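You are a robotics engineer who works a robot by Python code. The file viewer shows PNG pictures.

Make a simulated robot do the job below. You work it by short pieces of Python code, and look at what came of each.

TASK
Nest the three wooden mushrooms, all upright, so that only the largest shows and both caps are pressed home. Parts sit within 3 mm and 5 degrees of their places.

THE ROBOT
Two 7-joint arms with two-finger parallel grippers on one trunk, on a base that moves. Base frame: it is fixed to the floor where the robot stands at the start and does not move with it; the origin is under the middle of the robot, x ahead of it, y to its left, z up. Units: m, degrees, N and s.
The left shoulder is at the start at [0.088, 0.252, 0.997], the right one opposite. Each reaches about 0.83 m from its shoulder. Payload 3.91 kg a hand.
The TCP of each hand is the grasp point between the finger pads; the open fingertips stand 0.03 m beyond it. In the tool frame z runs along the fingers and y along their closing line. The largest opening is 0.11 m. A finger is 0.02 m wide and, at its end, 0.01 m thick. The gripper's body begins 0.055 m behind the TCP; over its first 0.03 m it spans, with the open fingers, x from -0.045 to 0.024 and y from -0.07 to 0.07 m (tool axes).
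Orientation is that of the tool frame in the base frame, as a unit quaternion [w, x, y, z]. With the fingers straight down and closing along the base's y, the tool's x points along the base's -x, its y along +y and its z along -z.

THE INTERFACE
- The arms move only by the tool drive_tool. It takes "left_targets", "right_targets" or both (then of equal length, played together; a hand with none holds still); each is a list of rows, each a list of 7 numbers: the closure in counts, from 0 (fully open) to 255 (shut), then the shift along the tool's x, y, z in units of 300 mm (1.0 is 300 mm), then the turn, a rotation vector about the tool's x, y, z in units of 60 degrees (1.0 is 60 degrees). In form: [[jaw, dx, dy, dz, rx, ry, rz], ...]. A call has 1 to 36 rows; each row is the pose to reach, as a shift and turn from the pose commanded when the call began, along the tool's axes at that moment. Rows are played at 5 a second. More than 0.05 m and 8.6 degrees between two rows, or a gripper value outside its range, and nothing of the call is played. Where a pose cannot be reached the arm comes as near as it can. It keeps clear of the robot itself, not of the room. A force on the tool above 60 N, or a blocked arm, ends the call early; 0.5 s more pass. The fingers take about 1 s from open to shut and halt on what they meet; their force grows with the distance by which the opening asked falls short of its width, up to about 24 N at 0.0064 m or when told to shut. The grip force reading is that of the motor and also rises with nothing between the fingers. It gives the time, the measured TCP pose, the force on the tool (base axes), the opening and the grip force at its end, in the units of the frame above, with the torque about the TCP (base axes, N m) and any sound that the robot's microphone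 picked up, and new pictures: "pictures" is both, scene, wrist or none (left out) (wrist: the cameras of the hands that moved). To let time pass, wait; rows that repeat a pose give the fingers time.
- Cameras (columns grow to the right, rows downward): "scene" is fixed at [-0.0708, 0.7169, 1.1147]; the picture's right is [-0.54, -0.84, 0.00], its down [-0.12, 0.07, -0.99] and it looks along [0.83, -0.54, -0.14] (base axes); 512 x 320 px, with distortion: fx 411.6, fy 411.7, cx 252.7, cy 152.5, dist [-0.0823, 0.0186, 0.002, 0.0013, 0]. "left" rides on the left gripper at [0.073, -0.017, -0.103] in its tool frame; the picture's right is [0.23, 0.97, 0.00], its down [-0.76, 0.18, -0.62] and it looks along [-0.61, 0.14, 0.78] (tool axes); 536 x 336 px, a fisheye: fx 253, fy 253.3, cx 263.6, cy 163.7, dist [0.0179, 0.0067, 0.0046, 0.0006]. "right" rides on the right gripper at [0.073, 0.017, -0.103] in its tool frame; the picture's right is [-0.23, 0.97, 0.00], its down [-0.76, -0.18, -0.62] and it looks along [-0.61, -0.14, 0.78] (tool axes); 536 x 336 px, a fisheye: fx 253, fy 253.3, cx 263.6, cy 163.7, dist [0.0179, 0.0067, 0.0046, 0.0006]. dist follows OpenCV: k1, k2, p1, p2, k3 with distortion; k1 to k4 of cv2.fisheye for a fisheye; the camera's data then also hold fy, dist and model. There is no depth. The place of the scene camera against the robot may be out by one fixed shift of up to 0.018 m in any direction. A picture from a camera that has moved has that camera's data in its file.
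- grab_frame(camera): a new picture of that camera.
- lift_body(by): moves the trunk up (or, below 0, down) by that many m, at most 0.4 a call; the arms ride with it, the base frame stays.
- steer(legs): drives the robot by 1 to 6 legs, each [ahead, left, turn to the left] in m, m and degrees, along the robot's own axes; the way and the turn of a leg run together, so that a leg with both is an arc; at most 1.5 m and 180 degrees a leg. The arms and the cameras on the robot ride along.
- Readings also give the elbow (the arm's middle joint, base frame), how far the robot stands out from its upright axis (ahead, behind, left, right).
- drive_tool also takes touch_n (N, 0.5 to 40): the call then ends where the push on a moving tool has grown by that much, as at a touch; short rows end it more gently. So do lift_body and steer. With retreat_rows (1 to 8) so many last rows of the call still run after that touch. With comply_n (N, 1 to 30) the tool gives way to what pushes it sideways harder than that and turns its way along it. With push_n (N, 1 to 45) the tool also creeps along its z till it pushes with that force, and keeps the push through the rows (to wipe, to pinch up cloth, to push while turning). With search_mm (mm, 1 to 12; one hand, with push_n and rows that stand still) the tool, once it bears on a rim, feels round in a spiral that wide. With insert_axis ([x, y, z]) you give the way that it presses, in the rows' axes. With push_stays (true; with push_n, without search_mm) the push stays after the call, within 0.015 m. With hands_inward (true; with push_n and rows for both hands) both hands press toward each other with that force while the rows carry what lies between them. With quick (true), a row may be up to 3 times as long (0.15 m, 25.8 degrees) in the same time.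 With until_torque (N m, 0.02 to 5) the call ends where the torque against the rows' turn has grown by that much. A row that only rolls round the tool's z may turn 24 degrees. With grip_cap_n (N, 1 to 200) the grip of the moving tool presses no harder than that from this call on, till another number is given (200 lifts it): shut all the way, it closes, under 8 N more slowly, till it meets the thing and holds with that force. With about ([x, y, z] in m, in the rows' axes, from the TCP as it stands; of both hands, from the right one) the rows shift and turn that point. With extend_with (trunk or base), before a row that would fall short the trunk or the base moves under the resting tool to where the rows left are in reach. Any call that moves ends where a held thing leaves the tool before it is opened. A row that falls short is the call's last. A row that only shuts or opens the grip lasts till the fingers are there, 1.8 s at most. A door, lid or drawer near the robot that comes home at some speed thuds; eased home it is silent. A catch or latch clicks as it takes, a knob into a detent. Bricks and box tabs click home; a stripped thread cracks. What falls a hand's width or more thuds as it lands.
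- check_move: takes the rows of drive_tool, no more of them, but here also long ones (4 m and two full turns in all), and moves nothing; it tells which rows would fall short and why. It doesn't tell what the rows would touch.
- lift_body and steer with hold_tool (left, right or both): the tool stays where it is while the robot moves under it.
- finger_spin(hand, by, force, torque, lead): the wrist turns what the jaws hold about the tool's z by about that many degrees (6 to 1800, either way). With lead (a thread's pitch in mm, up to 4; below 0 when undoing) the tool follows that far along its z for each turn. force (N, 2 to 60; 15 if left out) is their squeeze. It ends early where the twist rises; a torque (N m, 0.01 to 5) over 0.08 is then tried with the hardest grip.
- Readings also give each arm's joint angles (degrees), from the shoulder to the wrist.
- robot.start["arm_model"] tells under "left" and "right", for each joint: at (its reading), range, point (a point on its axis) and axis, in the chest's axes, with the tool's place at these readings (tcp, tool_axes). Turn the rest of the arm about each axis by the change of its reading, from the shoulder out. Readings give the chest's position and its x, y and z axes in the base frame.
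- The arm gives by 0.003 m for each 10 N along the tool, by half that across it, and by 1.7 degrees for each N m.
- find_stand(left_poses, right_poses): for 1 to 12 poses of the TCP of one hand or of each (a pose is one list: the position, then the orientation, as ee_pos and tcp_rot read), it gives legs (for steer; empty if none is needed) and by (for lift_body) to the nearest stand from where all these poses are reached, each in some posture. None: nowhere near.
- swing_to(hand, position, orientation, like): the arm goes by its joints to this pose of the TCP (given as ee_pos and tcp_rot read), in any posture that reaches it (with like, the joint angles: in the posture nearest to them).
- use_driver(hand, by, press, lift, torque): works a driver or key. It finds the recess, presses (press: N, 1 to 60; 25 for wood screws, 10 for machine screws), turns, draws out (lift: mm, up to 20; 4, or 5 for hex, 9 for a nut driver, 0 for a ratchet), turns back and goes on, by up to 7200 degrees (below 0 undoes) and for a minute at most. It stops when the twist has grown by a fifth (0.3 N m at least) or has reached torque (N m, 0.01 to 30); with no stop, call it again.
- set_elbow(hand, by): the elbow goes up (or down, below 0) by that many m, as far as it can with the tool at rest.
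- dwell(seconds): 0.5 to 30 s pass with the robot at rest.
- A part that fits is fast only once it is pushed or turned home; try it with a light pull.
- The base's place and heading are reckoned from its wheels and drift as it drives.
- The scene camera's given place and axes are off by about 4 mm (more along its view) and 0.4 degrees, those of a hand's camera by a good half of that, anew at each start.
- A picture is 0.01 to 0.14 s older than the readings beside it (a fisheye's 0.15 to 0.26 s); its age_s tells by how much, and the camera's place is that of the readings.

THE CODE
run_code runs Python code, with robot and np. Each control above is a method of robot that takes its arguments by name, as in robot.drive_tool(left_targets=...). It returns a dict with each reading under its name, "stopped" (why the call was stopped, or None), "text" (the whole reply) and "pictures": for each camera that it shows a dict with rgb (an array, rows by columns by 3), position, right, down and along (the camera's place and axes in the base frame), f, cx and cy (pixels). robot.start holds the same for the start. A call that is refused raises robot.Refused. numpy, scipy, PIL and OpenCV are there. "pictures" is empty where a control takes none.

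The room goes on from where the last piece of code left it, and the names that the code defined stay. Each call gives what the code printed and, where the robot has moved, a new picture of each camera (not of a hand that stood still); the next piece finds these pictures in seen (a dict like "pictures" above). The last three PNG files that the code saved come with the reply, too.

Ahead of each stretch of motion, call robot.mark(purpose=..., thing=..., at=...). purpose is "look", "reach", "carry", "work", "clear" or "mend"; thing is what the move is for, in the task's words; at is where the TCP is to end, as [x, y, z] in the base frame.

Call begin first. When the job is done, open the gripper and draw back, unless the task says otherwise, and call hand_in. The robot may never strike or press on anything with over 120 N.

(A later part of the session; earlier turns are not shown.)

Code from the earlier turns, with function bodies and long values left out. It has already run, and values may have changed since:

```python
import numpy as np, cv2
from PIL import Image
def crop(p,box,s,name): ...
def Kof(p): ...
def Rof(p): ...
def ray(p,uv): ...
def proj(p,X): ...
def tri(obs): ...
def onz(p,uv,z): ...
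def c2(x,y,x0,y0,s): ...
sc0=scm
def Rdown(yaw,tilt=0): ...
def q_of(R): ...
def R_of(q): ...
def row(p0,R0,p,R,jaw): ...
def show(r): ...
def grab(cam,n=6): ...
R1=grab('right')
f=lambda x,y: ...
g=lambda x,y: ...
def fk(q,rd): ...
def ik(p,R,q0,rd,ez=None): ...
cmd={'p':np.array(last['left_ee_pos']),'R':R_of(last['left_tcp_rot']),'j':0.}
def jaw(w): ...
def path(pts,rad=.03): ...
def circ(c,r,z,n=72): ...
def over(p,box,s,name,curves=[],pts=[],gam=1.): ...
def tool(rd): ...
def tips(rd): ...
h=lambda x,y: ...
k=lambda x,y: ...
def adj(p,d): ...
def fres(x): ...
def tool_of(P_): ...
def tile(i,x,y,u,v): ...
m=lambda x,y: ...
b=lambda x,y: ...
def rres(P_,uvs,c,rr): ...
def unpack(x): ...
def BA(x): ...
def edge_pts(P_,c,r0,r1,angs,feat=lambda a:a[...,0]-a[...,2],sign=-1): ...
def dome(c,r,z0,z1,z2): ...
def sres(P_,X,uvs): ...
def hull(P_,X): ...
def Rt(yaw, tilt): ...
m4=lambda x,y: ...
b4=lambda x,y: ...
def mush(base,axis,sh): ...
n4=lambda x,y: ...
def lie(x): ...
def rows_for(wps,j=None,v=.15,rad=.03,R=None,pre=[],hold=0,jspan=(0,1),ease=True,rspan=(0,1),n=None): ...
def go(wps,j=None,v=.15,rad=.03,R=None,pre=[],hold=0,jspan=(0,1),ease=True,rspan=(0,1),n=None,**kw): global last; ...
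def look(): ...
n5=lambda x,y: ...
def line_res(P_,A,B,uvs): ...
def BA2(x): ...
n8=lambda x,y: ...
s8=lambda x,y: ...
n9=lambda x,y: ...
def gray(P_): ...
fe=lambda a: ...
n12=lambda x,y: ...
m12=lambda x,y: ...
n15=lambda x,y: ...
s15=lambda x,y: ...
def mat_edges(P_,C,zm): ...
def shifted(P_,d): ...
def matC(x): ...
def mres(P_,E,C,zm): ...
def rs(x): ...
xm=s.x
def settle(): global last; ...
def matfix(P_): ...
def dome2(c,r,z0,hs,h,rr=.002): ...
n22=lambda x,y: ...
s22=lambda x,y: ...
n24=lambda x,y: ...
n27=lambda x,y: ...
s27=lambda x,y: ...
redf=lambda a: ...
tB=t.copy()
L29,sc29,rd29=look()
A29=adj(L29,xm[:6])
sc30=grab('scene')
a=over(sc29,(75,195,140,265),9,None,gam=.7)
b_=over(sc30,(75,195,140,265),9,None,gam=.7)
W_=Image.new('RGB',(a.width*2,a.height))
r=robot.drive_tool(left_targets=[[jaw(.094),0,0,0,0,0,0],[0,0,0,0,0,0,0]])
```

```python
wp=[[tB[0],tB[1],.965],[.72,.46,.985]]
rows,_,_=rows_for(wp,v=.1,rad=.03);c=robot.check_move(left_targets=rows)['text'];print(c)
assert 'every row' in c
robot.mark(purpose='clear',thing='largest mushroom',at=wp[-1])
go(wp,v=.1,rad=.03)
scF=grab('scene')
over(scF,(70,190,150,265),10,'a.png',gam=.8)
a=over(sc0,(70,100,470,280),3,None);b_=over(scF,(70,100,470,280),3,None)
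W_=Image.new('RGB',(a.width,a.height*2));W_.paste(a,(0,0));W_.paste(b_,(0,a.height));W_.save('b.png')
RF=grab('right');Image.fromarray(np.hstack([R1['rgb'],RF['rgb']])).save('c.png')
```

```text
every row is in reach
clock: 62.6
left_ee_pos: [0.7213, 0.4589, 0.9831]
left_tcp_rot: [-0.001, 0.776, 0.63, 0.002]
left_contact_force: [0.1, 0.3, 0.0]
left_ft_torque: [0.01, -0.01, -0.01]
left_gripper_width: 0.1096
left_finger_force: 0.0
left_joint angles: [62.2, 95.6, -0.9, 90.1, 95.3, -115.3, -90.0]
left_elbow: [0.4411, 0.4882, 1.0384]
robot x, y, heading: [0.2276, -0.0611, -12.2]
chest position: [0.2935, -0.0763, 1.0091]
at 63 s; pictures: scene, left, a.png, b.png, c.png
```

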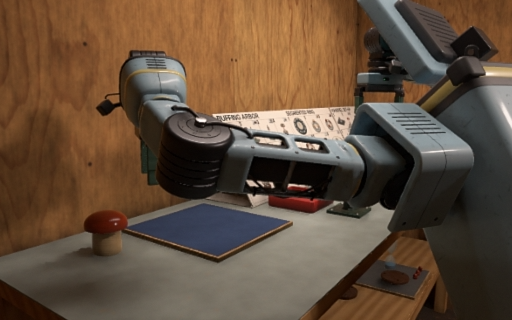

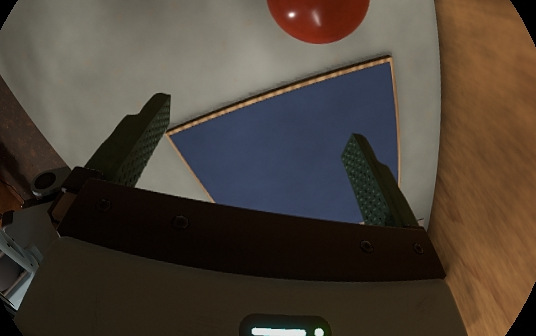

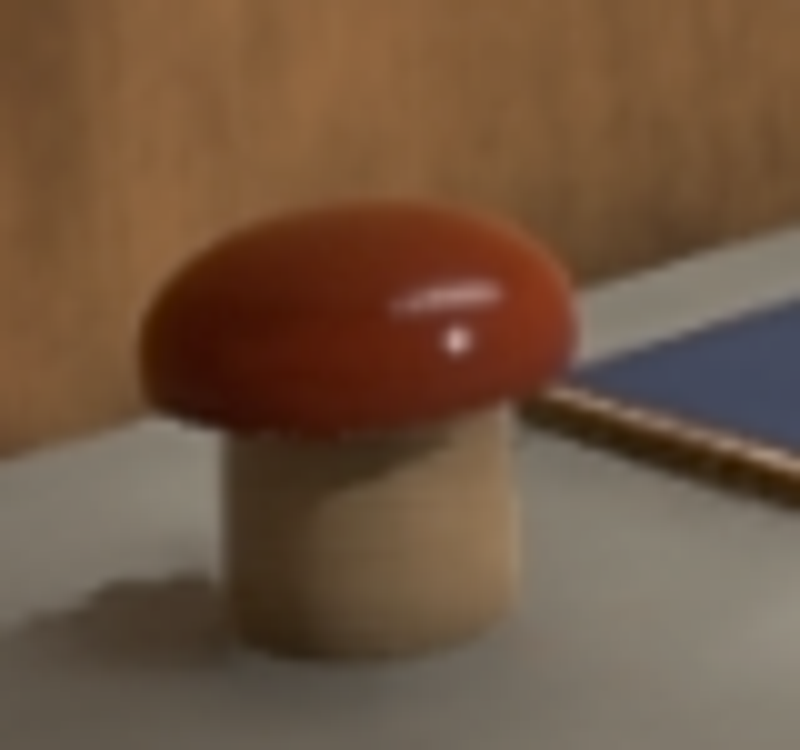

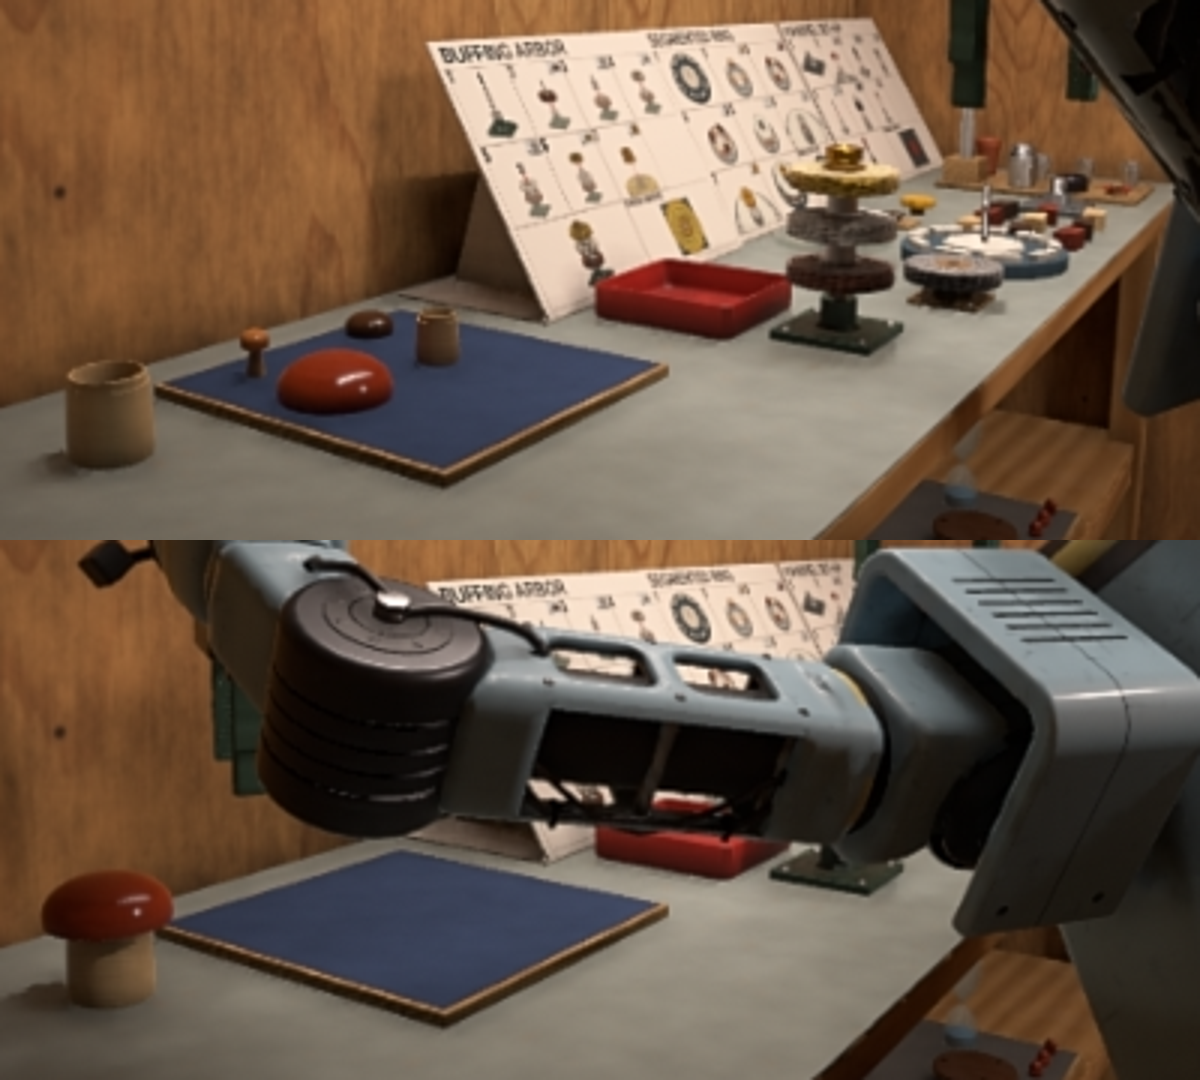

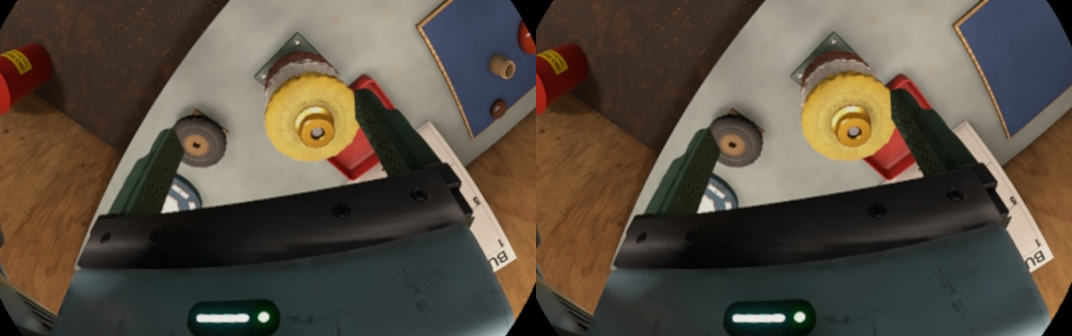

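Request:
hand_in()

```text
Handed in.
```

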